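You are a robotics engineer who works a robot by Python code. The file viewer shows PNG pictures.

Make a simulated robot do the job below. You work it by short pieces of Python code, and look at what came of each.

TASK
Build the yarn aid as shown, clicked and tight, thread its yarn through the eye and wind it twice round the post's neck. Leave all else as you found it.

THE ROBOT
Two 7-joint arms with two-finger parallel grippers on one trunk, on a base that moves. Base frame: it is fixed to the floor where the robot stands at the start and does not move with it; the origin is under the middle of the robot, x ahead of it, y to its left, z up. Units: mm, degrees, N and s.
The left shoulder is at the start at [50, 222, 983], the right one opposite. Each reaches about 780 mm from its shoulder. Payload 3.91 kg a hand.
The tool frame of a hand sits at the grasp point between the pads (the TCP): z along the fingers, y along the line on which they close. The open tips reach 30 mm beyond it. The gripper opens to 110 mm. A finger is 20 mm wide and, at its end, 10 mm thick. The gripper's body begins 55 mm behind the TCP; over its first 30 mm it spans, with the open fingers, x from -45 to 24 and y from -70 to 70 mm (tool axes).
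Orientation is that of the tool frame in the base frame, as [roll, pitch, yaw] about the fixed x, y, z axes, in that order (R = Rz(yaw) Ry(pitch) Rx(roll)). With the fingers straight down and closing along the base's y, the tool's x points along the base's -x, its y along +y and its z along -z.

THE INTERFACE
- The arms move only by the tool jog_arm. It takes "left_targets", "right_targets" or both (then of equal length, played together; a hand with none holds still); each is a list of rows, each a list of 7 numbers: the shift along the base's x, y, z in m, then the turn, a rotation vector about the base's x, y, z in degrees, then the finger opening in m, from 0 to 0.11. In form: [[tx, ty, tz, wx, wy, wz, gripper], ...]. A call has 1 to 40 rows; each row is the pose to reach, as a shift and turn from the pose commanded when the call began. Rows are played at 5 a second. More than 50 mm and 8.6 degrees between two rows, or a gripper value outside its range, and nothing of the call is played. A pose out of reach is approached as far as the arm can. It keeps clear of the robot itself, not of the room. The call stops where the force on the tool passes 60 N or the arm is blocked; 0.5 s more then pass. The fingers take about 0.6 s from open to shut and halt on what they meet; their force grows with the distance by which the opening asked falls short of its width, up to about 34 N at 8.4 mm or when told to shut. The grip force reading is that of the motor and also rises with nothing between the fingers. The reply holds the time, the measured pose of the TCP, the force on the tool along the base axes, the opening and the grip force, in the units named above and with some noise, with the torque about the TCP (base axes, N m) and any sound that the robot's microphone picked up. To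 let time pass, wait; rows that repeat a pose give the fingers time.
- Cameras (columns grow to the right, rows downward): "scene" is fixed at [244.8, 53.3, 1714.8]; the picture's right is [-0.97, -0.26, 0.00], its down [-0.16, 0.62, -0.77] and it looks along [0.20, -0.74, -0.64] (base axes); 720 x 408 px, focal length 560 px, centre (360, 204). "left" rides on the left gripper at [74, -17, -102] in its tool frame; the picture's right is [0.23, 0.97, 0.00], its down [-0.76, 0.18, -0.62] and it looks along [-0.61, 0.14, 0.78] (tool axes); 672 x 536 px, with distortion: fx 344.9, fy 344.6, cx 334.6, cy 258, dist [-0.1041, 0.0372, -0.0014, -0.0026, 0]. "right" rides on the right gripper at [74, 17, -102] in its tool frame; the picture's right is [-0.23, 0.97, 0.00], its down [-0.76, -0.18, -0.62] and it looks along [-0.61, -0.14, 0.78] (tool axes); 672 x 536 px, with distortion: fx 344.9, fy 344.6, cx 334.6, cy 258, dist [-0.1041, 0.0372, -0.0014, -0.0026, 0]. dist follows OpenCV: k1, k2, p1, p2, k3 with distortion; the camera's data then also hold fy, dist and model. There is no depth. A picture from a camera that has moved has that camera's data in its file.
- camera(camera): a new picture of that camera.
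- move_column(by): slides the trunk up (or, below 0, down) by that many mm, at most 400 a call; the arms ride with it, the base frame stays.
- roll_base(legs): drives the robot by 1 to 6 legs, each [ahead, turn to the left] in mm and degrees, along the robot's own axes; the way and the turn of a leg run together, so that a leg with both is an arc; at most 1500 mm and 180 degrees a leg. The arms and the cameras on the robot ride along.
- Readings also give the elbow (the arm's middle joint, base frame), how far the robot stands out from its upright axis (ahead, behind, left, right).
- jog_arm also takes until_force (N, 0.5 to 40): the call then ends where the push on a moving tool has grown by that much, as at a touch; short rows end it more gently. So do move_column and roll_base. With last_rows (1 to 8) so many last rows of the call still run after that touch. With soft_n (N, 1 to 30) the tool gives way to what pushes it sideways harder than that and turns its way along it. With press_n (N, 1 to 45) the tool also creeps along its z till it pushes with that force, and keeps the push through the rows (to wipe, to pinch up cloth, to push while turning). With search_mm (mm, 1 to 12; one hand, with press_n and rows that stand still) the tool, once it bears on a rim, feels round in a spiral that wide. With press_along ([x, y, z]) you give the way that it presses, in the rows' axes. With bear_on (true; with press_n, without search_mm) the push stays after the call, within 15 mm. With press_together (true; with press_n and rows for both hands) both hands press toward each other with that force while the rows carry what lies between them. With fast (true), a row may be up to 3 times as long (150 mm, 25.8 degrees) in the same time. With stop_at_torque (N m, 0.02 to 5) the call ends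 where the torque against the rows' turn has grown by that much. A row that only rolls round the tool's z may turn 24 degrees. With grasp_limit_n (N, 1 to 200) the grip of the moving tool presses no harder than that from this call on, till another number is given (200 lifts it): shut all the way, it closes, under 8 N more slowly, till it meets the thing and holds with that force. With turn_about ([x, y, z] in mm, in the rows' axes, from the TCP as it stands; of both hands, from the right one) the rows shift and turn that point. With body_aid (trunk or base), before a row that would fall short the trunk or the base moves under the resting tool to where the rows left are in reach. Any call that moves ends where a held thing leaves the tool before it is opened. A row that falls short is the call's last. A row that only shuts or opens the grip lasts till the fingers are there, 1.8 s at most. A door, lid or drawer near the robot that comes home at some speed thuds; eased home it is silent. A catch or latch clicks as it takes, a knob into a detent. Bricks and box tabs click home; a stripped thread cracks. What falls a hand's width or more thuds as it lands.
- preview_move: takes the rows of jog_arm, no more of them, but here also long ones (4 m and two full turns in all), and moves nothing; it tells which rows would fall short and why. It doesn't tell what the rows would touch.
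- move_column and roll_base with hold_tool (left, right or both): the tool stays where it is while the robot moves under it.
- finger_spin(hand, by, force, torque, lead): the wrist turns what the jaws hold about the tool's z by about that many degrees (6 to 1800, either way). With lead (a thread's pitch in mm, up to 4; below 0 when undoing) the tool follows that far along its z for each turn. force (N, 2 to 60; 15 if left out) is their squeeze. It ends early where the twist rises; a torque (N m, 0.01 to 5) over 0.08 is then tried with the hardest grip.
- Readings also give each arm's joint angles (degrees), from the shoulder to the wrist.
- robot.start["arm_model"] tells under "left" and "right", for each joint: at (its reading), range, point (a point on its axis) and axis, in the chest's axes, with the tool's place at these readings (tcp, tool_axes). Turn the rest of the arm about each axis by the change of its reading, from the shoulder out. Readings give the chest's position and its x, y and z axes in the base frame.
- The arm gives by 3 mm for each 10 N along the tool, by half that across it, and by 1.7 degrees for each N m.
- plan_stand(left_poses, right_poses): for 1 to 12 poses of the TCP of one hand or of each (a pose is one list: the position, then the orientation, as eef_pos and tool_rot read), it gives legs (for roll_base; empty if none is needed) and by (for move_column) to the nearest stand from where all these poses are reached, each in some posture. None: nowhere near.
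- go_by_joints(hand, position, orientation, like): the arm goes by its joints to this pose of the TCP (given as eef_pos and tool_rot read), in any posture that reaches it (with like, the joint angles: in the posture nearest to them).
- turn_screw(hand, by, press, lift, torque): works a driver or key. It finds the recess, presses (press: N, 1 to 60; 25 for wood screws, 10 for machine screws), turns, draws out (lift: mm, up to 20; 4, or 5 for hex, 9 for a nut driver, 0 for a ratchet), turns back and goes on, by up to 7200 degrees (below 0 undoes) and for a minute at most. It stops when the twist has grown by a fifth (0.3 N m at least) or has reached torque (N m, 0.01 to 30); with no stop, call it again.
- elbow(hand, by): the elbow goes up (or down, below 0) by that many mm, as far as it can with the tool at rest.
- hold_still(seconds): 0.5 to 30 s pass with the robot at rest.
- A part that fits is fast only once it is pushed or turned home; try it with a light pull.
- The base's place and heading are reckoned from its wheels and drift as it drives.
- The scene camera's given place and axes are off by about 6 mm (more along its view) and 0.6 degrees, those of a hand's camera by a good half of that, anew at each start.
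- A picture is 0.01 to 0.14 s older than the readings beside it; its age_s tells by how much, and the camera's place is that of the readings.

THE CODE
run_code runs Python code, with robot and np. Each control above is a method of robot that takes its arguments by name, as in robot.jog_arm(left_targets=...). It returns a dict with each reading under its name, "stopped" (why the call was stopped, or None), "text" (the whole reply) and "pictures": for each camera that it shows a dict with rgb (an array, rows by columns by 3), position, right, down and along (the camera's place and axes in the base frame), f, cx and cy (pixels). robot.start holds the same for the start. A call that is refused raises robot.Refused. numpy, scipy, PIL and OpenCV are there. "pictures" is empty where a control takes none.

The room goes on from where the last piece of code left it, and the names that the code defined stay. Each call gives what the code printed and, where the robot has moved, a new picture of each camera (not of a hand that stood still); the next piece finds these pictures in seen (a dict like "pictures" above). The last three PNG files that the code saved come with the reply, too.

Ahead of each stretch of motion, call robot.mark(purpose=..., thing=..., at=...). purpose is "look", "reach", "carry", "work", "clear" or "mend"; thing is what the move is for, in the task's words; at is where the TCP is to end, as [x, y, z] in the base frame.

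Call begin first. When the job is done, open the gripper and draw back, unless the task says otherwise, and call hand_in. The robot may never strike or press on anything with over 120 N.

Request:
begin()

```text
The code runs in /workdir/runs/start0.
clock: 0.0
left_eef_pos: [403.8, -25.7, 1000.2]
left_tool_rot: [-179.8, 0.0, 180.0]
left_wrist_force: [0.0, -0.6, 0.0]
left_torque: [0.02, -0.02, 0.0]
left_finger_gap: 109.7
left_grip_force: 0.1
left_joint angles: [116.7, 7.1, -84.8, 78.5, 114.8, -102.8, 75.5]
left_elbow: [315.8, 238.0, 1117.4]
right_eef_pos: [192.3, -649.3, 944.8]
right_tool_rot: [-180.0, 0.0, 180.0]
right_wrist_force: [-0.2, 0.0, 0.0]
right_torque: [0.04, -0.01, 0.05]
right_finger_gap: 109.9
right_grip_force: 0.1
right_joint angles: [39.3, 124.3, -46.6, 79.8, -64.3, 92.8, 146.6]
right_elbow: [-39.0, -477.8, 1111.0]
trunk travel left (down, up): [-225.0, 257.0]
robot x, y, heading: [3.4, -0.6, 0.2]
stands out: [448.0, 293.0, 298.0, 719.0]
chest position: [-0.8, -0.4, 983.4]
chest axes: [[1.0, 0.0, 0.0], [0.0, 1.0, 0.0], [0.0, 0.0, 1.0]]
at 0 s; pictures: scene, right, left
```

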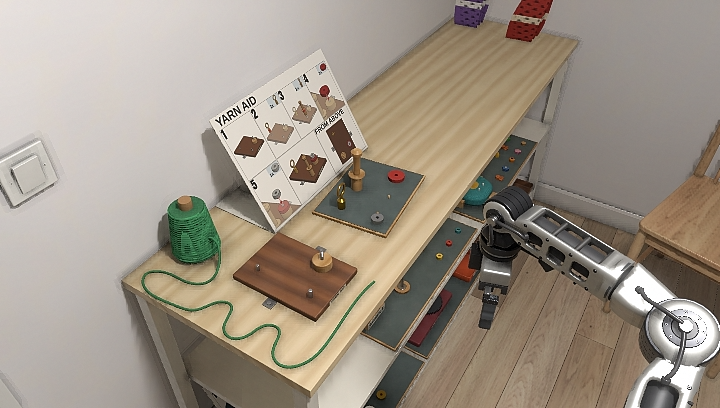

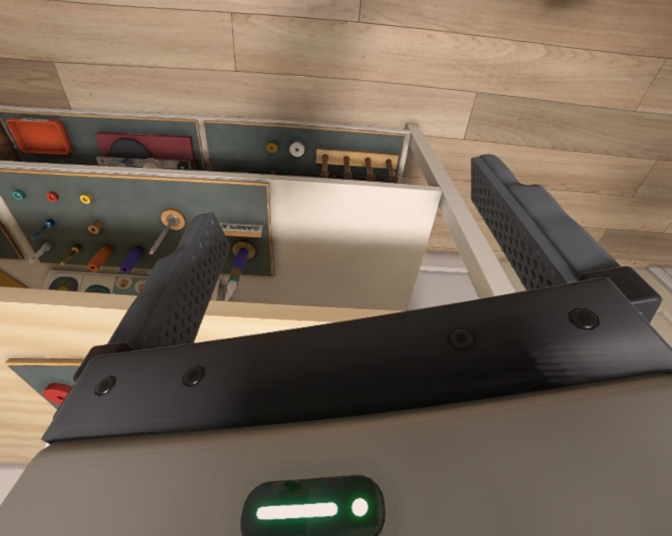

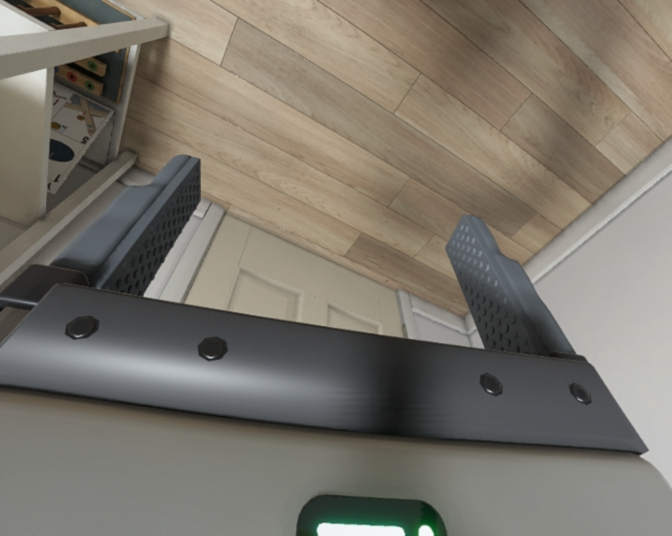

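```python
from PIL import Image
import cv2
s=robot.start
print(s.keys())
print(s['text'])
for k,p in s['pictures'].items():
    print(k,{a:b for a,b in p.items() if a!='rgb'})
im=s['pictures']['scene']['rgb']
def crop(im,x0,y0,x1,y1,k,name):
    c=cv2.resize(im[y0:y1,x0:x1],None,fx=k,fy=k,interpolation=cv2.INTER_CUBIC)
    Image.fromarray(c).save(name)
crop(im,200,40,380,240,6,'a.png')
crop(im,120,130,440,400,4,'b.png')
print(s['arm_model'])
```

```text
dict_keys(['stopped', 'text', 'clock', 'left_eef_pos', 'left_tool_rot', 'left_wrist_force', 'left_torque', 'left_finger_gap', 'left_grip_force', 'left_joint angles', 'left_elbow', 'right_eef_pos', 'right_tool_rot', 'right_wrist_force', 'right_torque', 'right_finger_gap', 'right_grip_force', 'right_joint angles', 'right_elbow', 'trunk travel left (down, up)', 'robot x, y, heading', 'stands out', 'chest position', 'chest axes', 'pictures', 'arm_model'])
clock: 0.0
left_eef_pos: [403.8, -25.7, 1000.2]
left_tool_rot: [-179.8, 0.0, 180.0]
left_wrist_force: [0.0, -0.6, 0.0]
left_torque: [0.02, -0.02, 0.0]
left_finger_gap: 109.7
left_grip_force: 0.1
left_joint angles: [116.7, 7.1, -84.8, 78.5, 114.8, -102.8, 75.5]
left_elbow: [315.8, 238.0, 1117.4]
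right_eef_pos: [192.3, -649.3, 944.8]
right_tool_rot: [-180.0, 0.0, 180.0]
right_wrist_force: [-0.2, 0.0, 0.0]
right_torque: [0.04, -0.01, 0.05]
right_finger_gap: 109.9
right_grip_force: 0.1
right_joint angles: [39.3, 124.3, -46.6, 79.8, -64.3, 92.8, 146.6]
right_elbow: [-39.0, -477.8, 1111.0]
trunk travel left (down, up): [-225.0, 257.0]
robot x, y, heading: [3.4, -0.6, 0.2]
stands out: [448.0, 293.0, 298.0, 719.0]
chest position: [-0.8, -0.4, 983.4]
chest axes: [[1.0, 0.0, 0.0], [0.0, 1.0, 0.0], [0.0, 0.0, 1.0]]
scene {'position': array([ 244.8,   53.3, 1714.8]), 'right': array([-0.9668, -0.2555,  0.    ]), 'down': array([-0.1637,  0.6194, -0.7678]), 'along': array([ 0.1962, -0.7424, -0.6406]), 'f': 560.5, 'cx': 360.0, 'cy': 204.0, 'age_s': 0.03}
right {'position': array([ 118.4, -632.2, 1046.2]), 'right': array([ 2.278e-01,  9.737e-01, -7.000e-04]), 'down': array([ 0.7632, -0.1781,  0.6212]), 'along': array([ 0.6047, -0.1421, -0.7837]), 'f': 344.9, 'cx': 334.6, 'cy': 258.0, 'fy': 344.6, 'dist': array([-0.1041,  0.0372, -0.0014, -0.0026,  0.    ]), 'model': 'radial', 'age_s': 0.051}
left {'position': array([ 329.5,  -44. , 1101.3]), 'right': array([-2.279e-01,  9.737e-01,  2.000e-04]), 'down': array([0.7623, 0.1782, 0.6222]), 'along': array([ 0.6058,  0.142 , -0.7828]), 'f': 344.9, 'cx': 334.6, 'cy': 258.0, 'fy': 344.6, 'dist': array([-0.1041,  0.0372, -0.0014, -0.0026,  0.    ]), 'model': 'radial', 'age_s': 0.03}
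{'left': {'at': [116.68, 7.06, -84.85, 78.54, 114.85, -102.77, 75.55], 'range': [[-66.0, 170.0], [-23.0, 147.0], [-147.0, 147.0], [2.0, 144.0], [-164.0, 164.0], [-115.0, 115.0], [-172.0, 172.0]], 'point': [[50.0, 157.8, 0.0], [50.0, 222.2, 0.0], [129.2, 233.2, 39.8], [315.3, 239.1, 135.3], [354.9, 158.4, 163.9], [402.6, -26.5, 207.2], [402.6, -26.5, 152.2]], 'axis': [[0.0, -1.0, 0.0], [-0.449, 0.0, 0.8935], [-0.8867, -0.123, -0.4456], [0.4571, -0.0891, -0.885], [-0.2438, 0.9443, -0.2211], [-0.9682, -0.25, -0.0001], [-0.0001, -0.0001, 1.0]], 'slides': [False, False, False, False, False, False, False], 'tcp': [402.6, -26.5, 17.2], 'tool_axes': [[-1.0, -0.0005, -0.0001], [-0.0005, 1.0, 0.0001], [0.0001, 0.0001, -1.0]]}, 'right': {'at': [39.34, 124.29, -46.59, 79.77, -64.26, 92.82, 146.63], 'range': [[-66.0, 170.0], [-23.0, 147.0], [-147.0, 147.0], [2.0, 144.0], [-164.0, 164.0], [-115.0, 115.0], [-172.0, 172.0]], 'point': [[50.0, -157.8, 0.0], [50.0, -222.2, 0.0], [18.1, -296.0, 38.9], [-38.0, -476.3, 129.1], [28.6, -541.7, 142.3], [191.9, -649.4, 152.0], [191.9, -649.4, 97.0]], 'axis': [[0.0, -1.0, 0.0], [-0.7734, 0.0, -0.6339], [-0.3571, -0.8262, 0.4358], [0.202, 0.3872, 0.8996], [0.834, -0.5495, 0.0493], [0.5502, 0.835, -0.0001], [0.0, -0.0001, -1.0]], 'slides': [False, False, False, False, False, False, False], 'tcp': [191.9, -649.4, -38.0], 'tool_axes': [[-1.0, 0.0001, 0.0], [0.0001, 1.0, -0.0001], [0.0, -0.0001, -1.0]]}}
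at 0 s; pictures: a.png, b.png
```

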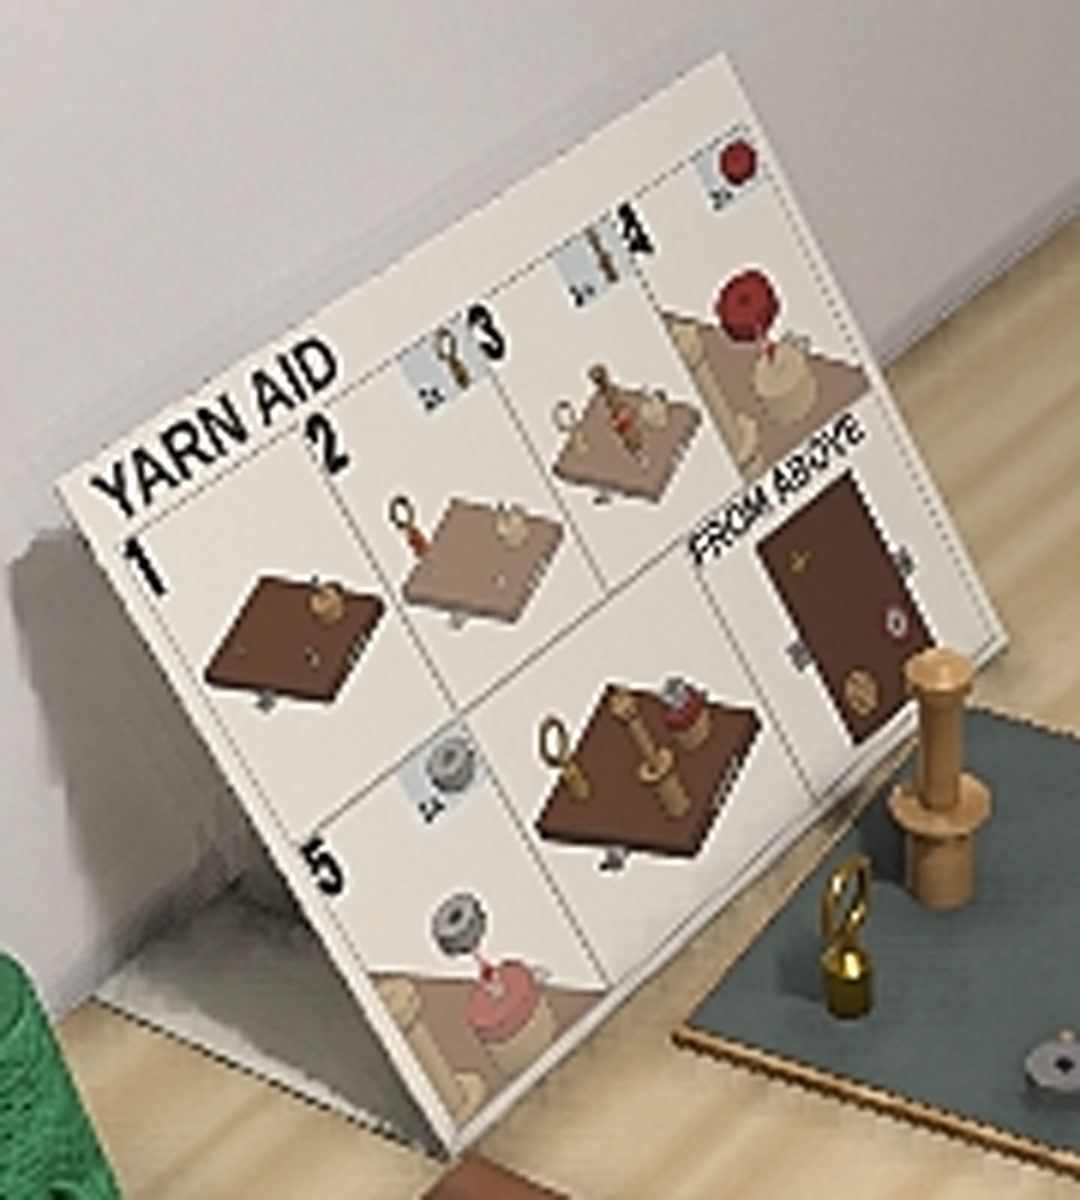

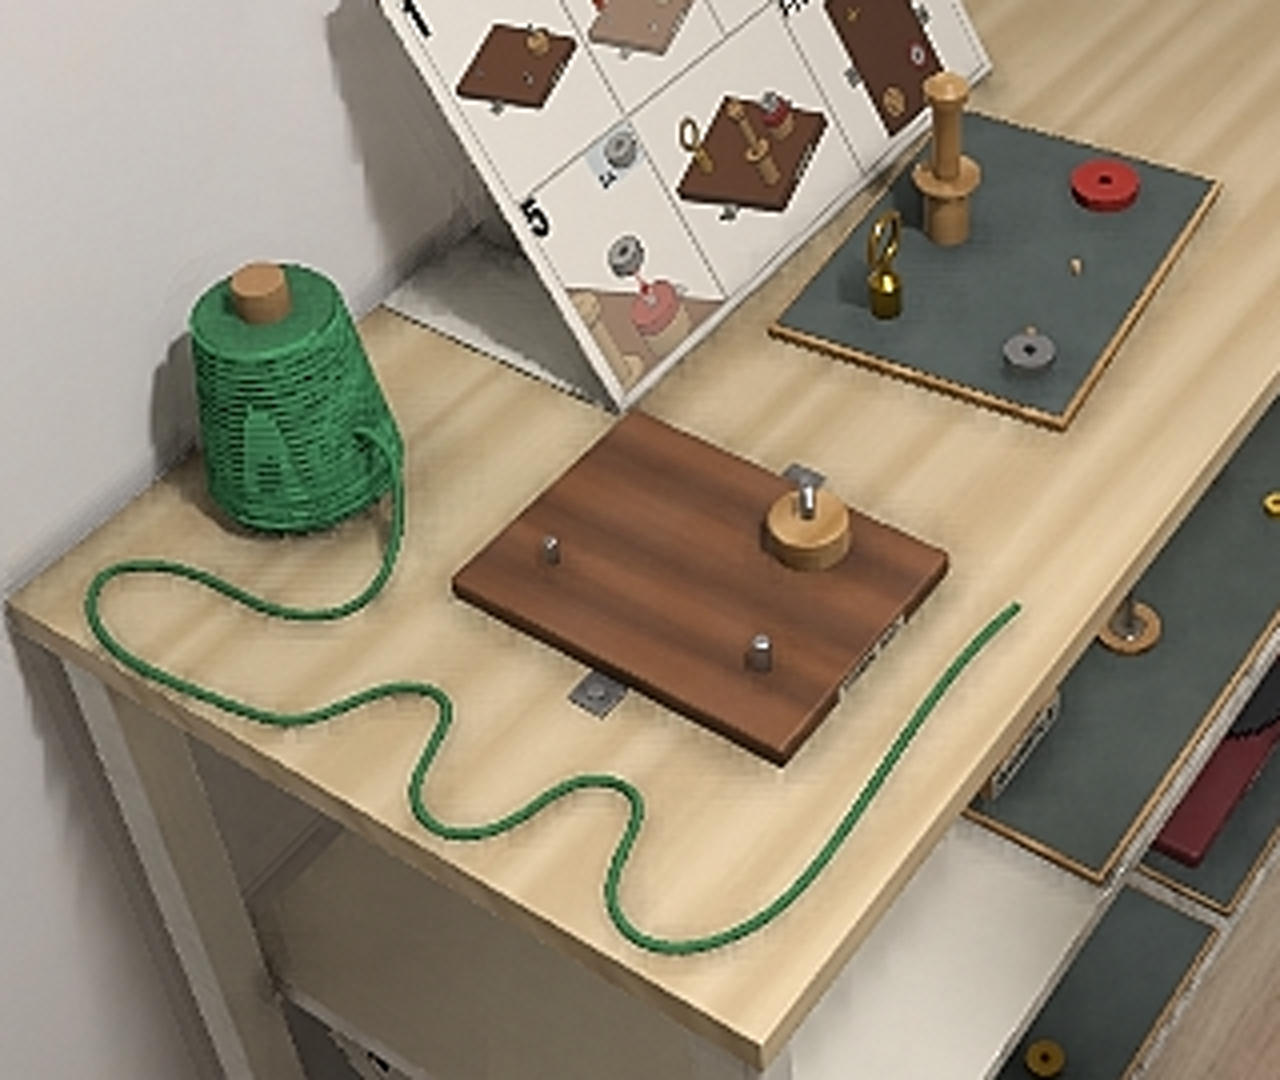

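```python
from scipy.spatial.transform import Rotation as Rot
def ray(p,u,v):
    if 'dist' in p and p.get('dist') is not None:
        K=np.array([[p['f'],0,p['cx']],[0,p['fy'],p['cy']],[0,0,1]])
        x,y=cv2.undistortPointsIter(np.array([[[u,v]]],float),K,np.array(p['dist']),None,None,(3,50,1e-9))[0,0]
    else:
        x=(u-p['cx'])/p['f'];y=(v-p['cy'])/p['f']
    d=x*np.array(p['right'])+y*np.array(p['down'])+np.array(p['along'])
    return np.array(p['position'],float),d/np.linalg.norm(d)
def onz(p,u,v,z):
    o,d=ray(p,u,v);return o+d*(z-o[2])/d[2]
def tri(*obs):
    A=np.zeros((3,3));b=np.zeros(3);rs=[]
    for p,u,v in obs:
        o,d=ray(p,u,v);M=np.eye(3)-np.outer(d,d);A+=M;b+=M@o;rs.append((o,M))
    X=np.linalg.solve(A,b)
    return X,[round(float(np.linalg.norm(M@(X-o))),1) for o,M in rs]
def proj(p,X):
    X=np.atleast_2d(np.array(X,float))-p['position']
    c=np.stack([X@p['right'],X@p['down'],X@p['along']],1)
    if 'dist' in p:
        K=np.array([[p['f'],0,p['cx']],[0,p['fy'],p['cy']],[0,0,1]])
        return cv2.projectPoints(c,np.zeros(3),np.zeros(3),K,np.array(p['dist']))[0][:,0]
    return np.stack([p['cx']+p['f']*c[:,0]/c[:,2],p['cy']+p['f']*c[:,1]/c[:,2]],1)
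def avg(cam,n=8):
    ps=[robot.camera(camera=cam)['pictures'][cam] for i in range(n)]
    p=dict(ps[-1]);p['rgb']=np.mean([q['rgb'].astype(float) for q in ps],0).round().astype(np.uint8)
    for k in ['position','right','down','along']: p[k]=np.mean([q[k] for q in ps],0)
    return p
np.set_printoptions(precision=1,suppress=True)
S0=avg('scene');R0=avg('right');L0=avg('left')
def crop(im,x0,y0,x1,y1,k,name,grid=True):
    if isinstance(im,dict): im=im['rgb']
    c=cv2.resize(im[y0:y1,x0:x1],None,fx=k,fy=k,interpolation=cv2.INTER_CUBIC).copy()
    if grid:
        st=10 if (x1-x0)<=160 else (20 if x1-x0<=340 else 50)
        for x in range((x0//st+1)*st,x1,st):
            X=int((x-x0+.5)*k);cv2.line(c,(X,0),(X,8),(255,0,255),1);cv2.putText(c,str(x),(X-12,20),0,0.4,(255,0,255),1)
        for y in range((y0//st+1)*st,y1,st):
            Y=int((y-y0+.5)*k);cv2.line(c,(0,Y),(8,Y),(255,0,255),1);cv2.putText(c,str(y),(10,Y+4),0,0.4,(255,0,255),1)
    Image.fromarray(c).save(name)
crop(R0,0,280,160,480,5,'a.png')
crop(S0,300,130,440,250,8,'b.png')
crop(S0,220,220,380,330,7,'c.png')
```

```text
at 0 s; pictures: a.png, b.png, c.png
```

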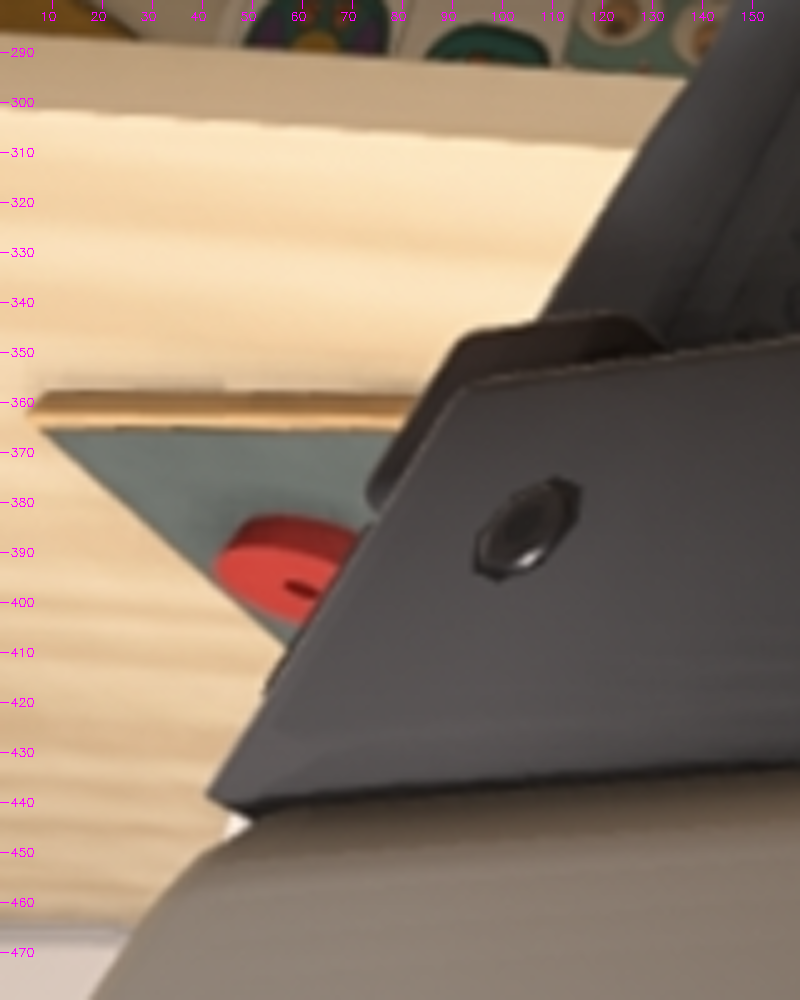

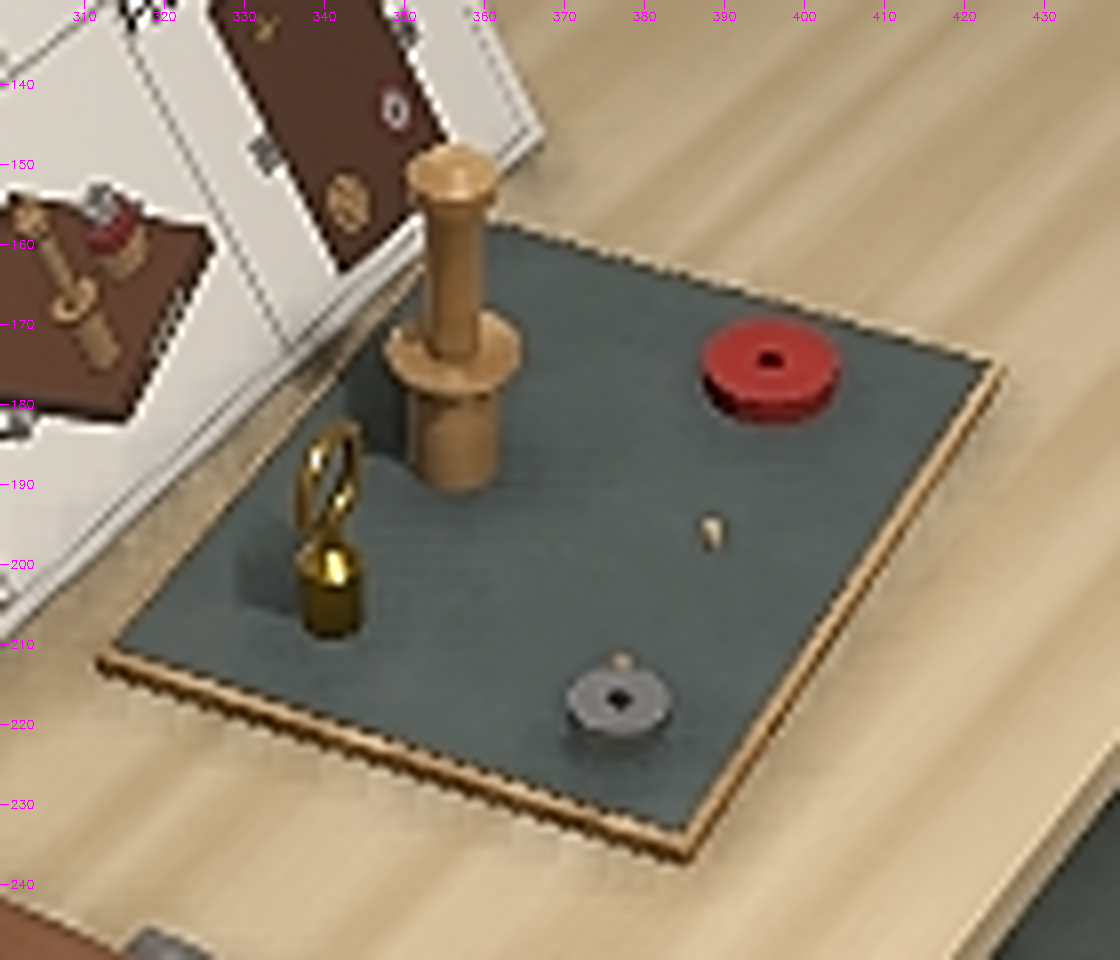

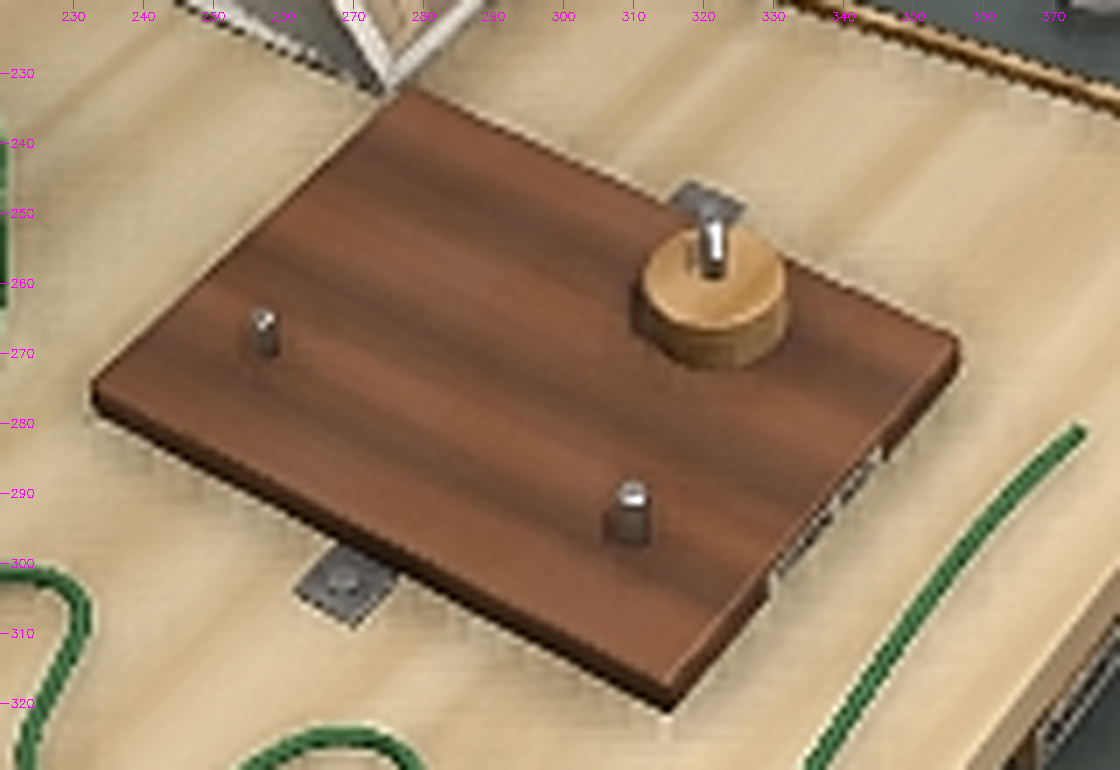

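```python
print(tri((S0,395.7,174.3),(R0,59.5,397.3)))
print(tri((S0,425,175),(R0,5.5,362.5)))
for z in [800,820]:
  print(z)
  for n,(u,v) in dict(tcorner=(310.5,391),tback=(121.5,280),tfar=(579,39),b1=(232.5,274.5),b2=(278,232),b3=(356.5,268),b4=(314.5,317.5),m1=(311.5,212),m2=(385.5,236),m3=(425,175),eye=(340.8,206),post=(356.3,187),disc=(395.7,178),nut=(377,218),yend=(374,281),spool=(195,250),card1=(275,232),card2=(367,146)).items():
    print(n,onz(S0,u,v,z))
```

```text
(array([  462.2, -1125.5,   811.3]), [8.6, 8.6])
(array([  389.2, -1163.5,   795.9]), [8.6, 8.6])
800
tcorner [ 476.3 -470.2  800. ]
tback [ 963.9 -621.9  800. ]
tfar [  -49.5 -2207.5   800. ]
b1 [ 735.6 -699.2  800. ]
b2 [ 688.7 -854.9  800. ]
b3 [ 475.4 -788.4  800. ]
b4 [ 522.4 -631.9  800. ]
m1 [ 634.4 -945.6  800. ]
m2 [ 435.8 -907.2  800. ]
m3 [  385.7 -1170.9   800. ]
eye [ 570.  -986.8  800. ]
post [  552.4 -1072.2   800. ]
disc [  459.8 -1137.3   800. ]
nut [ 470.5 -965.4  800. ]
yend [ 428.2 -760.5  800. ]
spool [ 852.5 -748.   800. ]
card1 [ 695.7 -853.1  800. ]
card2 [  572.6 -1266.7   800. ]
820
tcorner [ 471.3 -458.8  820. ]
tback [ 948.2 -607.2  820. ]
tfar [  -43.  -2158.1   820. ]
b1 [ 724.9 -682.7  820. ]
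b2 [ 679.  -835.1  820. ]
b3 [ 470.3 -770.   820. ]
b4 [ 516.3 -616.9  820. ]
m1 [ 625.9 -923.8  820. ]
m2 [ 431.6 -886.2  820. ]
m3 [  382.6 -1144.1   820. ]
eye [ 562.9 -964.   820. ]
post [  545.6 -1047.6   820. ]
disc [  455.1 -1111.3   820. ]
nut [ 465.6 -943.1  820. ]
yend [ 424.2 -742.7  820. ]
spool [ 839.2 -730.5  820. ]
card1 [ 685.8 -833.3  820. ]
card2 [  565.4 -1237.8   820. ]
at 0 s; pictures: none, as the robot has not moved
```

```python
S0=avg('scene',24)
src=np.float32([[209,120],[320.5,48.3],[367.5,146],[275,232.5]])
dst=np.float32([[0,0],[1400,0],[1400,960],[0,960]])
H=cv2.getPerspectiveTransform(src,dst)
Image.fromarray(cv2.warpPerspective(S0['rgb'],H,(1400,960),flags=cv2.INTER_LANCZOS4)).save('a.png')
print('chair',onz(S0,640,228,450),onz(S0,720,268,450),onz(S0,697,173,450),onz(S0,607,308,0))
print('wall',onz(S0,540,200,0),onz(S0,640,235,0))
print('left cam', onz(L0,165,30,0),onz(L0,135,158,0),onz(L0,220,205,0),onz(L0,470,315,0),onz(L0,672,140,0))
print('right cam', onz(R0,412,125,0))
crop(S0,360,100,720,408,3,'b.png')
```

```text
chair [ -306.9 -1530.8   450. ] [ -525.4 -1398.2   450. ] [ -550.4 -1913.8   450. ] [ -325.  -1567.3     0. ]
wall [  -60.6 -2184.6    -0. ] [ -497.8 -2044.9     0. ]
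left cam [ 503.3 -483.6    0. ] [ 912.6 -605.5    0. ] [1035.5 -310.2    0. ] [1375.3  871.4    0. ] [ 419.  1165.2    0. ]
right cam [ 481.2 -478.     0. ]
at 0 s; pictures: a.png, b.png
```

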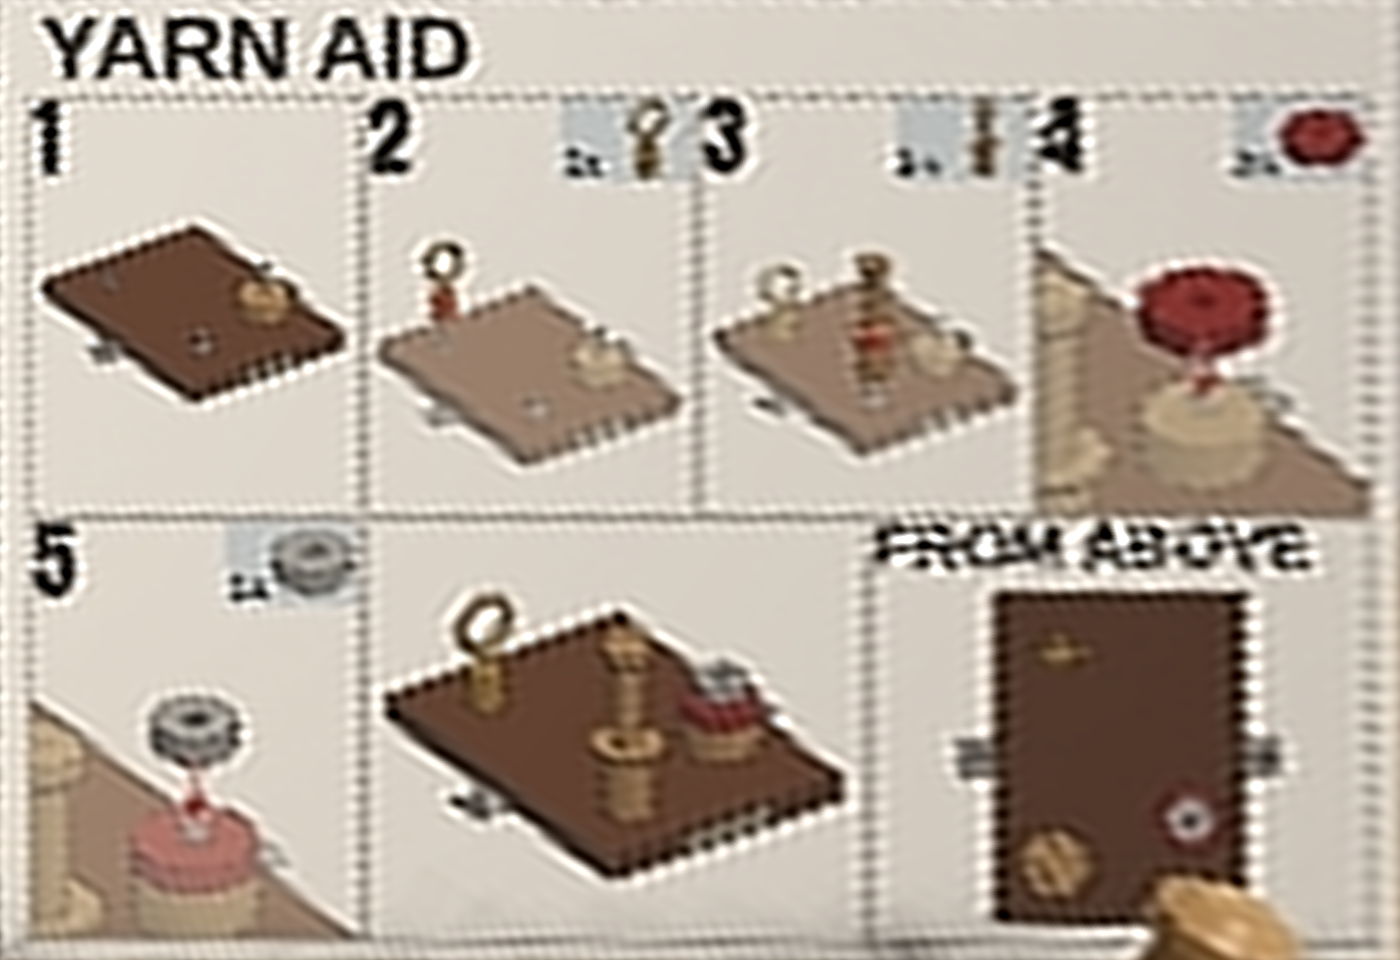

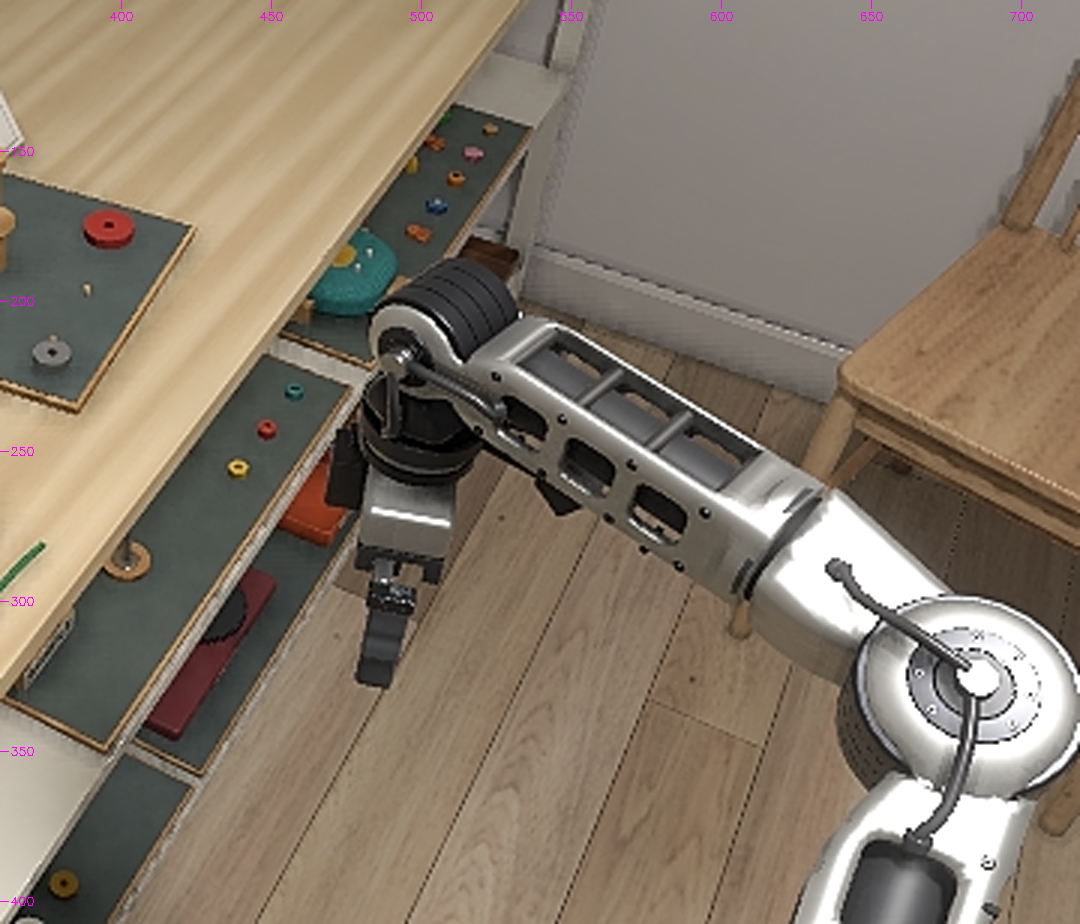

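```python
# check scene camera against the right gripper
im=S0['rgb'].copy()
pts=[[192.3+dx,-649.3+dy,914.8] for dx in(-10,10) for dy in (-65,-55,55,65)]
print(proj(S0,pts))
crop(S0,460,270,520,340,12,'a.png')
th=np.radians(-16.8);U=np.array([np.cos(th),np.sin(th),0]);V=np.array([-np.sin(th),np.cos(th),0]);Z=np.array([0,0,1.])
def T(u,v,z): return u*U+v*V+z*Z
def uv(p): return np.array([p@U,p@V,p[2]])
for n,(a,b,z) in dict(eyepin=(257.5,269.5,814),postpin=(309.7,296,814),boss=(321.5,259,835),eye=(340.8,206,806),post=(356.3,187,806),disc=(395.7,174.3,816),nut=(377,217,816),yend=(374,281,803),tc=(310.5,391,800),tb=(121.5,280,800),tf=(579,39,800),b1=(232.5,274.5,814),b2=(278,232,814),b3=(356.5,268,814),b4=(314.5,317.5,814)).items():
    p=onz(S0,a,b,z);print(n,p,uv(p))
def pose(u,v,z,yaw=0): return list(T(u,v,z))+[180,0,180-16.8+yaw]
print(robot.plan_stand(right_poses=[pose(832,-779,830),pose(839,-866,870),pose(770,-955,830),pose(858,-490,850),pose(858,-490,900)]))
print(robot.plan_stand(left_poses=[pose(890,-490,860)],right_poses=[pose(832,-779,830),pose(839,-866,870),pose(770,-955,830),pose(858,-490,850),pose(858,-490,900)]))
```

```text
[[494.4 282.1]
 [494.  285.9]
 [489.1 331.6]
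 [488.6 336.2]
 [483.8 280.1]
 [483.3 283.8]
 [477.5 329.2]
 [477.  333.7]]
eyepin [ 681.3 -715.5  814. ] [ 859. -488.  814.]
postpin [ 545.7 -672.6  814. ] [ 716.8 -486.2  814. ]
boss [ 547.8 -762.8  835. ] [ 744.9 -571.9  835. ]
eye [ 567.9 -979.9  806. ] [ 826.9 -774.   806. ]
post [  550.3 -1064.8   806. ] [ 834.6 -860.3  806. ]
disc [  459.5 -1132.5   816. ] [ 767.2 -951.4  816. ]
nut [ 467.4 -951.1  816. ] [ 722.4 -775.4  816. ]
yend [ 427.6 -757.8  803. ] [ 628.4 -601.9  803. ]
tc [ 476.3 -470.2  800. ] [ 591.9 -312.5  800. ]
tb [ 963.9 -621.9  800. ] [1102.5 -316.8  800. ]
tf [  -49.5 -2207.5   800. ] [  590.7 -2127.6   800. ]
b1 [ 728.1 -687.7  814. ] [ 895.8 -447.9  814. ]
b2 [ 681.9 -841.   814. ] [ 895.9 -608.   814. ]
b3 [ 471.8 -775.5  814. ] [ 675.8 -606.1  814. ]
b4 [ 518.1 -621.4  814. ] [ 675.6 -445.1  814. ]
{'stopped': None, 'text': 'legs: [[0.0, -82.9], [604.7, 0.0], [0.0, 112.9]]\nby: 0.0', 'legs': [[0.0, -82.9], [604.7, 0.0], [0.0, 112.9]], 'by': 0.0, 'pictures': {}}
{'stopped': None, 'text': 'legs: None\nby: None', 'legs': None, 'by': None, 'pictures': {}}
at 0 s; pictures: scene, a.png
```

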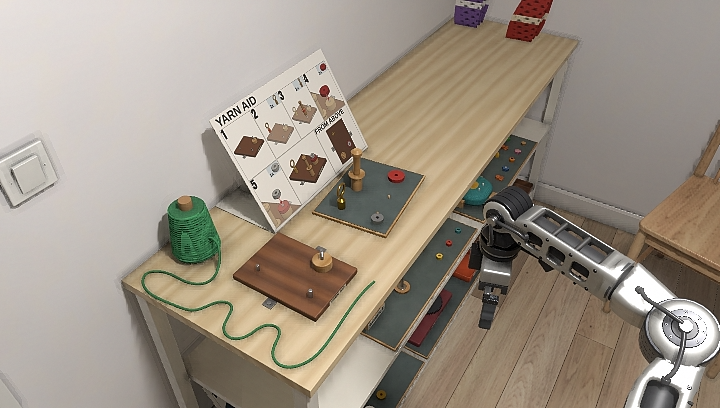

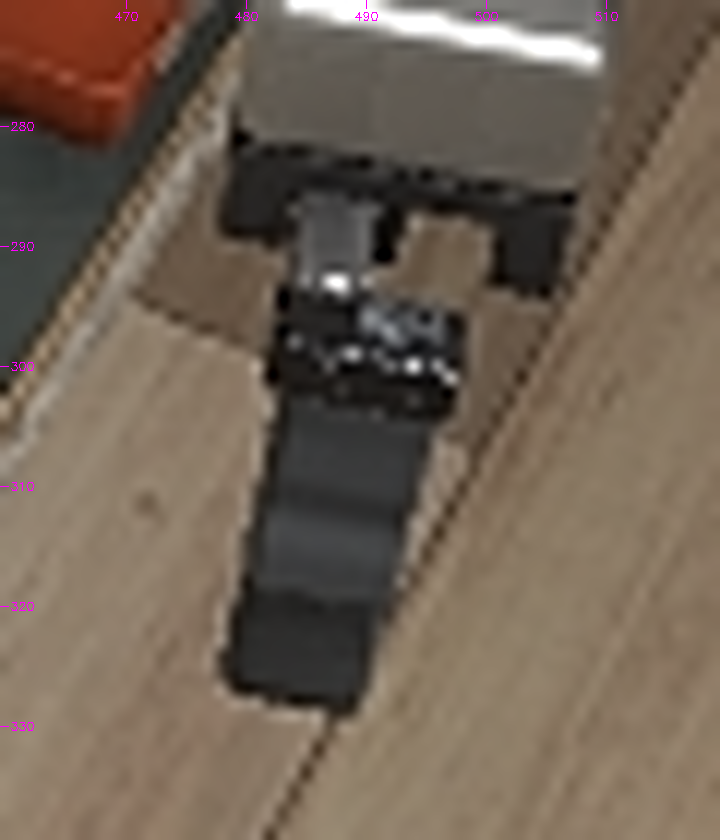

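```python
for (a,b) in [(560,3),(672,0),(336,0),(672,60)]: print('R',onz(R0,a,b,0),'L',onz(L0,a,b,0))
crop(R0,480,0,672,100,5,'a.png')
def fixS(p,du=-1.0,dv=6.5):
    q=dict(p);q['cx']=p['cx']-du;q['cy']=p['cy']-dv;return q
S=fixS(S0)
print(tri((S,395.7,174.3),(R0,59.5,397.3)))
print(tri((S,425,175),(R0,5.5,362.5)))
for a,b in [(10,302),(70,305.5),(125,309.5),(230,304),(330,310),(400,315)]: print(uv(onz(R0,a,b,800)),uv(onz(R0,a,b,810)))
AM=robot.start['arm_model']
def fk(side,q):
    m=AM[side];R=np.eye(3);t=np.zeros(3);pts=[]
    for i in range(7):
        a=np.array(m['axis'][i]);a=a/np.linalg.norm(a);p=np.array(m['point'][i])
        pts.append(R@p+t)
        Ri=Rot.from_rotvec(a*np.radians(q[i]-m['at'][i])).as_matrix()
        t=R@(p-Ri@p)+t;R=R@Ri
    return R@np.array(m['tcp'])+t,R@np.array(m['tool_axes']).T,np.array(pts)
from scipy.optimize import least_squares
def ik(side,p,R,q0,w=0.002):
    rg=np.array(AM[side]['range']);q0=np.clip(q0,rg[:,0]+3,rg[:,1]-3)
    def f(q):
        a,B,_=fk(side,q)
        return np.r_[a-p,200*Rot.from_matrix(B@R.T).as_rotvec(),w*(q-q0)]
    r=least_squares(f,q0,bounds=(rg[:,0]+2,rg[:,1]-2),max_nfev=60)
    return r.x,np.linalg.norm(r.fun[:6])
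print(fk('left',AM['left']['at'])[:2])
for side in ['left','right']:
    P=fk(side,AM[side]['at'])[2]
    q=np.array(AM[side]['at']);
    for e in [2,10,20,30,45]:
        q[3]=e;P=fk(side,q)[2];print(side,e,np.linalg.norm(P[5]-P[1]))
```

```text
R [248.3 -69.    0. ] L [190.1 549.8   0. ]
R [308.  208.4   0. ] L [116.8 839.7   0. ]
R [ 123.8 -629.3    0. ] L [334.4 -37.2   0. ]
R [453.  265.5   0. ] L [226.9 961.7   0. ]
(array([  457.4, -1109.8,   810.9]), [0.5, 0.5])
(array([  383.9, -1142.2,   798.7]), [0.8, 0.8])
[ 575.4 -907.6  800. ] [ 564. -894.  810.]
[ 575.2 -840.3  800. ] [ 563.9 -829.3  810. ]
[ 576.2 -779.   800. ] [ 564.8 -770.6  810. ]
[ 558.2 -662.5  800. ] [ 547.6 -658.7  810. ]
[ 559.9 -559.2  800. ] [ 549.2 -559.7  810. ]
[ 563.3 -484.8  800. ] [ 552.5 -488.3  810. ]
(array([402.6, -26.5,  17.2]), array([[-1., -0.,  0.],
       [-0.,  1.,  0.],
       [-0.,  0., -1.]]))
left 2 586.2139523482987
left 10 586.8564591995014
left 20 583.641015926598
left 30 575.9849329250037
left 45 556.3113235795129
right 2 586.2195870674271
right 10 586.8770639598386
right 20 583.6801811542073
right 30 576.0423577124576
right 45 556.3952698528615
at 0 s; pictures: a.png
```

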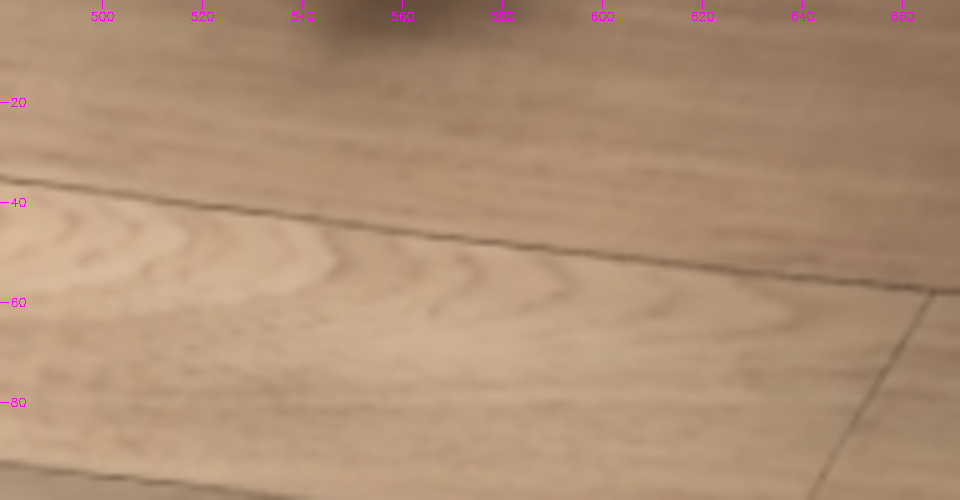

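```python
zt=793
for n,(a,b,z) in dict(eyepin=(257.5,269.5,zt+14),postpin=(309.7,296,zt+14),boss=(321.5,259,zt+35),eye=(340.8,206,zt+6),post=(356.3,187,zt+6),disc=(395.7,174.3,811),nut=(377,217,811),yend=(374,281,zt+3),tc=(310.5,391,zt),tb=(121.5,280,zt),tf=(579,39,zt),b1=(232.5,274.5,zt+14),b2=(278,232,zt+14),b3=(356.5,268,zt+14),b4=(314.5,317.5,zt+14),card1=(275,232.5,zt),card2=(367.5,146,zt),spool=(196,248,zt)).items():
    p=onz(S,a,b,z);print(n,p,uv(p))
def height(p,base,u,v):
    o,d=ray(p,u,v);t=((base-o)[:2]@d[:2])/(d[:2]@d[:2]);return (o+t*d)[2]
print('post top',height(S,onz(S,356.3,187,zt+6),356,151),'flange',height(S,onz(S,356.3,187,zt+6),356.2,173.5))
print('eye top',height(S,onz(S,340.8,206,zt+6),340.5,182.5),'eye body',height(S,onz(S,340.8,206,zt+6),340.7,200))
print('spool top',height(S,onz(S,196,248,zt),184.5,201))
for (a,b) in [(209,120),(320.5,48.3)]:
    o,d=ray(S,a,b)
    vv=uv(onz(S,275,232.5,zt))[1] if a==209 else uv(onz(S,367.5,146,zt))[1]
    t=(vv-o@V)/(d@V);print('card top',uv(o+t*d))
RT=np.array([U,V,Z]).T
def Rtool(yaw=0,pitch=0,roll=0):
    # fingers down; pitch>0: tips point ahead(+u); roll>0: tips point to +v ; in table frame, then yaw
    R0_=np.diag([-1.,1,-1])
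    return RT@Rot.from_euler('z',yaw,degrees=True).as_matrix()@Rot.from_euler('x',roll,degrees=True).as_matrix()@Rot.from_euler('y',-pitch,degrees=True).as_matrix()@R0_
def inchest(p,R,cu,cv,hd,cz):
    B=RT@Rot.from_euler('z',hd,degrees=True).as_matrix();return B.T@(p-T(cu,cv,cz)),B.T@R
qL=np.array([60,30,-30,70,20,-40,0.]);qR=np.array([60,30,30,70,-20,-40,0.])
for cu,cv,hd in [(290,-540,0),(300,-500,0),(300,-520,8)]:
    print(cu,cv,hd)
    for side,nm,p,R in [('right','eye',T(822,-760,830),Rtool()),('right','post',T(830,-845,900),Rtool()),('right','disc',T(765,-935,830),Rtool()),('right','eyepin',T(852,-478,840),Rtool()),('right','B',T(830,-478,860),Rtool(0,0,50)),('left','A',T(880,-478,860),Rtool(0,0,-50)),('left','A2',T(880,-478,860),Rtool(0,25,-50))]:
        a,B=inchest(p,R,cu,cv,hd,1000);w=a-190*B[:,2];sh=np.array([50,222 if side=='left' else -222,0]);print(' ',side,nm,round(np.linalg.norm(w-sh)))
```

```text
eyepin [ 679.2 -702.7  807. ] [ 853.3 -476.5  807. ]
postpin [ 544.4 -660.9  807. ] [ 712.2 -475.4  807. ]
boss [ 546.2 -749.8  828. ] [ 739.6 -559.9  828. ]
eye [ 565.7 -963.   799. ] [ 819.9 -758.4  799. ]
post [  548.1 -1046.2   799. ] [ 827.1 -843.2  799. ]
disc [  457.3 -1110.3   811. ] [ 758.7 -930.8  811. ]
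nut [ 465.4 -932.9  811. ] [ 715.2 -758.5  811. ]
yend [ 426.6 -745.1  796. ] [ 623.8 -590.   796. ]
tc [ 475.6 -461.3  793. ] [ 588.6 -304.1  793. ]
tb [ 960.6 -609.7  793. ] [1095.9 -306.1  793. ]
tf [  -45.9 -2160.3   793. ] [  580.5 -2081.3   793. ]
b1 [ 725.9 -675.2  807. ] [ 890.  -436.6  807. ]
b2 [ 679.4 -826.2  807. ] [ 889.2 -594.6  807. ]
b3 [ 470.6 -762.5  807. ] [ 670.9 -593.9  807. ]
b4 [ 517.  -610.5  807. ] [ 671.4 -435.   807. ]
card1 [ 692.4 -836.3  793. ] [ 904.6 -600.5  793. ]
card2 [  568.3 -1244.    793. ] [  903.6 -1026.7   793. ]
spool [ 850.1 -740.7  793. ] [1027.9 -463.4  793. ]
post top 913.4039716279443 flange 843.2885521121293
eye top 873.951280686839 eye body 818.6383608017312
spool top 934.9331376207011
card top [1054.9 -600.5 1057.6]
card top [ 1053.5 -1026.7  1056.8]
290 -540 0
  right eye 482
  right post 505
  right disc 459
  right eyepin 586
  right B 509
  left A 540
  left A2 461
300 -500 0
  right eye 474
  right post 504
  right disc 467
  right eyepin 559
  right B 490
  left A 533
  left A2 456
300 -520 8
  right eye 443
  right post 472
  right disc 435
  right eyepin 537
  right B 463
  left A 563
  left A2 485
at 0 s; pictures: none, as the robot has not moved
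```

```python
from scipy.spatial.transform import Slerp
last=dict(robot.start)
def upd(r):
    global last
    for k,v in r.items():
        if k not in('pictures',): last[k]=v
    return r
def cur(side):
    return np.array(last[side+'_eef_pos'],float),Rot.from_euler('xyz',last[side+'_tool_rot'],degrees=True).as_matrix()
GAP={'left':110.,'right':110.}
def path(side,wps,n=None,step=40,ang=7,blend=0.0):
    # wps: list of (p,R,gap); returns dense poses
    p0,R0_=cur(side);K=[(p0,R0_,GAP[side])]
    for p,R,g in wps: K.append((K[-1][0] if p is None else np.array(p,float),K[-1][1] if R is None else R,K[-1][2] if g is None else g))
    d=[max(np.linalg.norm(b[0]-a[0])/step,np.degrees(Rot.from_matrix(b[1]@a[1].T).magnitude())/ang,1e-3) for a,b in zip(K,K[1:])]
    s=np.r_[0,np.cumsum(d)]
    if n is None: n=max(1,int(np.ceil(s[-1])))
    ts=np.linspace(0,s[-1],n+1)[1:]
    sl=Slerp(s,Rot.from_matrix([k[1] for k in K]))
    P=np.array([k[0] for k in K]);G=np.array([k[2] for k in K],float)
    def at(t): return np.array([np.interp(t,s,P[:,i]) for i in range(3)])
    out=[]
    for t in ts:
        b=min(blend,t,s[-1]-t)
        p=np.mean([at(t+e*b) for e in np.linspace(-1,1,7)],0)
        out.append((p,sl(min(t,s[-1])).as_matrix(),float(np.interp(t,s,G))))
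    return out
def rows(side,poses):
    p0,R0_=cur(side)
    return [[*((p-p0)/1000),*np.degrees(Rot.from_matrix(R@R0_.T).as_rotvec()),min(max(g,0),110)/1000] for p,R,g in poses]
def mk(L=None,R=None,**kw):
    a={}
    n=kw.pop('n',None)
    if n is None: n=max(len(path(s,w,**kw)) for s,w in(('left',L),('right',R)) if w)
    if L: a['left_targets']=rows('left',path('left',L,n=n,**kw))
    if R: a['right_targets']=rows('right',path('right',R,n=n,**kw))
    return a
def show(r,sides=('left','right')):
    print('t',r.get('clock'),'stopped:',r['stopped'])
    for s in sides:
        if s+'_eef_pos' in r:
            print(s,'uvz',uv(np.array(r[s+'_eef_pos'])),'rot',r[s+'_tool_rot'],'F',uv(np.array(r[s+'_wrist_force'])),'tq',r[s+'_torque'],'gap',r[s+'_finger_gap'],'gf',r[s+'_grip_force'],'q',r[s+'_joint angles'],'elb',uv(np.array(r[s+'_elbow'])))
    known=('left_','right_','clock','trunk travel','robot x','stands out','chest')
    for l in r['text'].split('\n'):
        if not l.startswith(known): print('  >',l)
def jog(a,**kw):
    r=upd(robot.jog_arm(**a,**kw))
    for s in('left','right'):
        if s+'_targets' in a: GAP[s]=a[s+'_targets'][-1][6]*1000
    show(r,[s for s in('left','right') if s+'_targets' in a]);return r
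CU,CV,HD=300,-510,4
B=RT@Rot.from_euler('z',HD,degrees=True).as_matrix()
def pre(p,R): return B.T@(p-T(CU,CV,0))+np.array([3.4,-.6,0]),B.T@R
pl,Rl=pre(T(620,-320,980),Rtool(-35,20));pr,Rr=pre(T(740,-850,1020),Rtool(10,45))
print(pl,pr)
a=mk(L=[(pl,Rl,None)],R=[(pr,Rr,None)])
print(len(a['left_targets']));print(robot.preview_move(**a)['text'])
```

```text
[335.9 166.6 980. ] [ 418.6 -370.5 1020. ]
10
every row is in reach
at 0 s; pictures: scene
```

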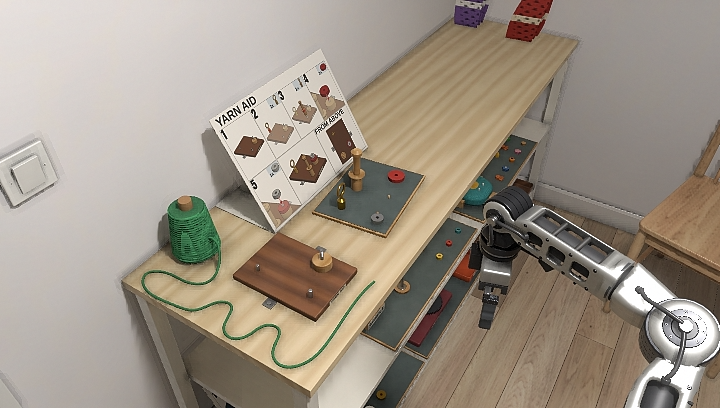

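```python
robot.mark(purpose='reach',thing='eye',at=[float(x) for x in pr])
r=jog(a);print(r['stands out'],r['chest position'],r['robot x, y, heading'])
```

```text
t 2.6 stopped: None
left uvz [273.  254.1 980.4] rot [179.7, 20.2, 140.8] F [-0.3  0.  -0.6] tq [0.02, 0.0, -0.01] gap 109.7 gf 0.1 q [110.5, 57.5, -71.2, 128.1, 109.8, -94.3, 36.5] elb [  69.2  506.2 1050.9]
right uvz [ 508.3 -235.4 1020. ] rot [179.7, 45.1, -173.7] F [-0.1 -0.  -0.1] tq [0.0, -0.01, -0.02] gap 109.9 gf 0.0 q [15.1, 146.1, -16.3, 118.2, -33.2, 28.1, 173.7] elb [ 116.6 -372.4 1223.1]
  > left joints allow a turn about the tool's z of: [210.0, -140.0]
  > right joints allow a turn about the tool's z of: [0.0, -360.0]
[454.0, 293.0, 527.0, 457.0] [-0.8, -0.3, 983.0] [3.4, -0.6, 0.2]
at 3 s; pictures: scene, right, left
```

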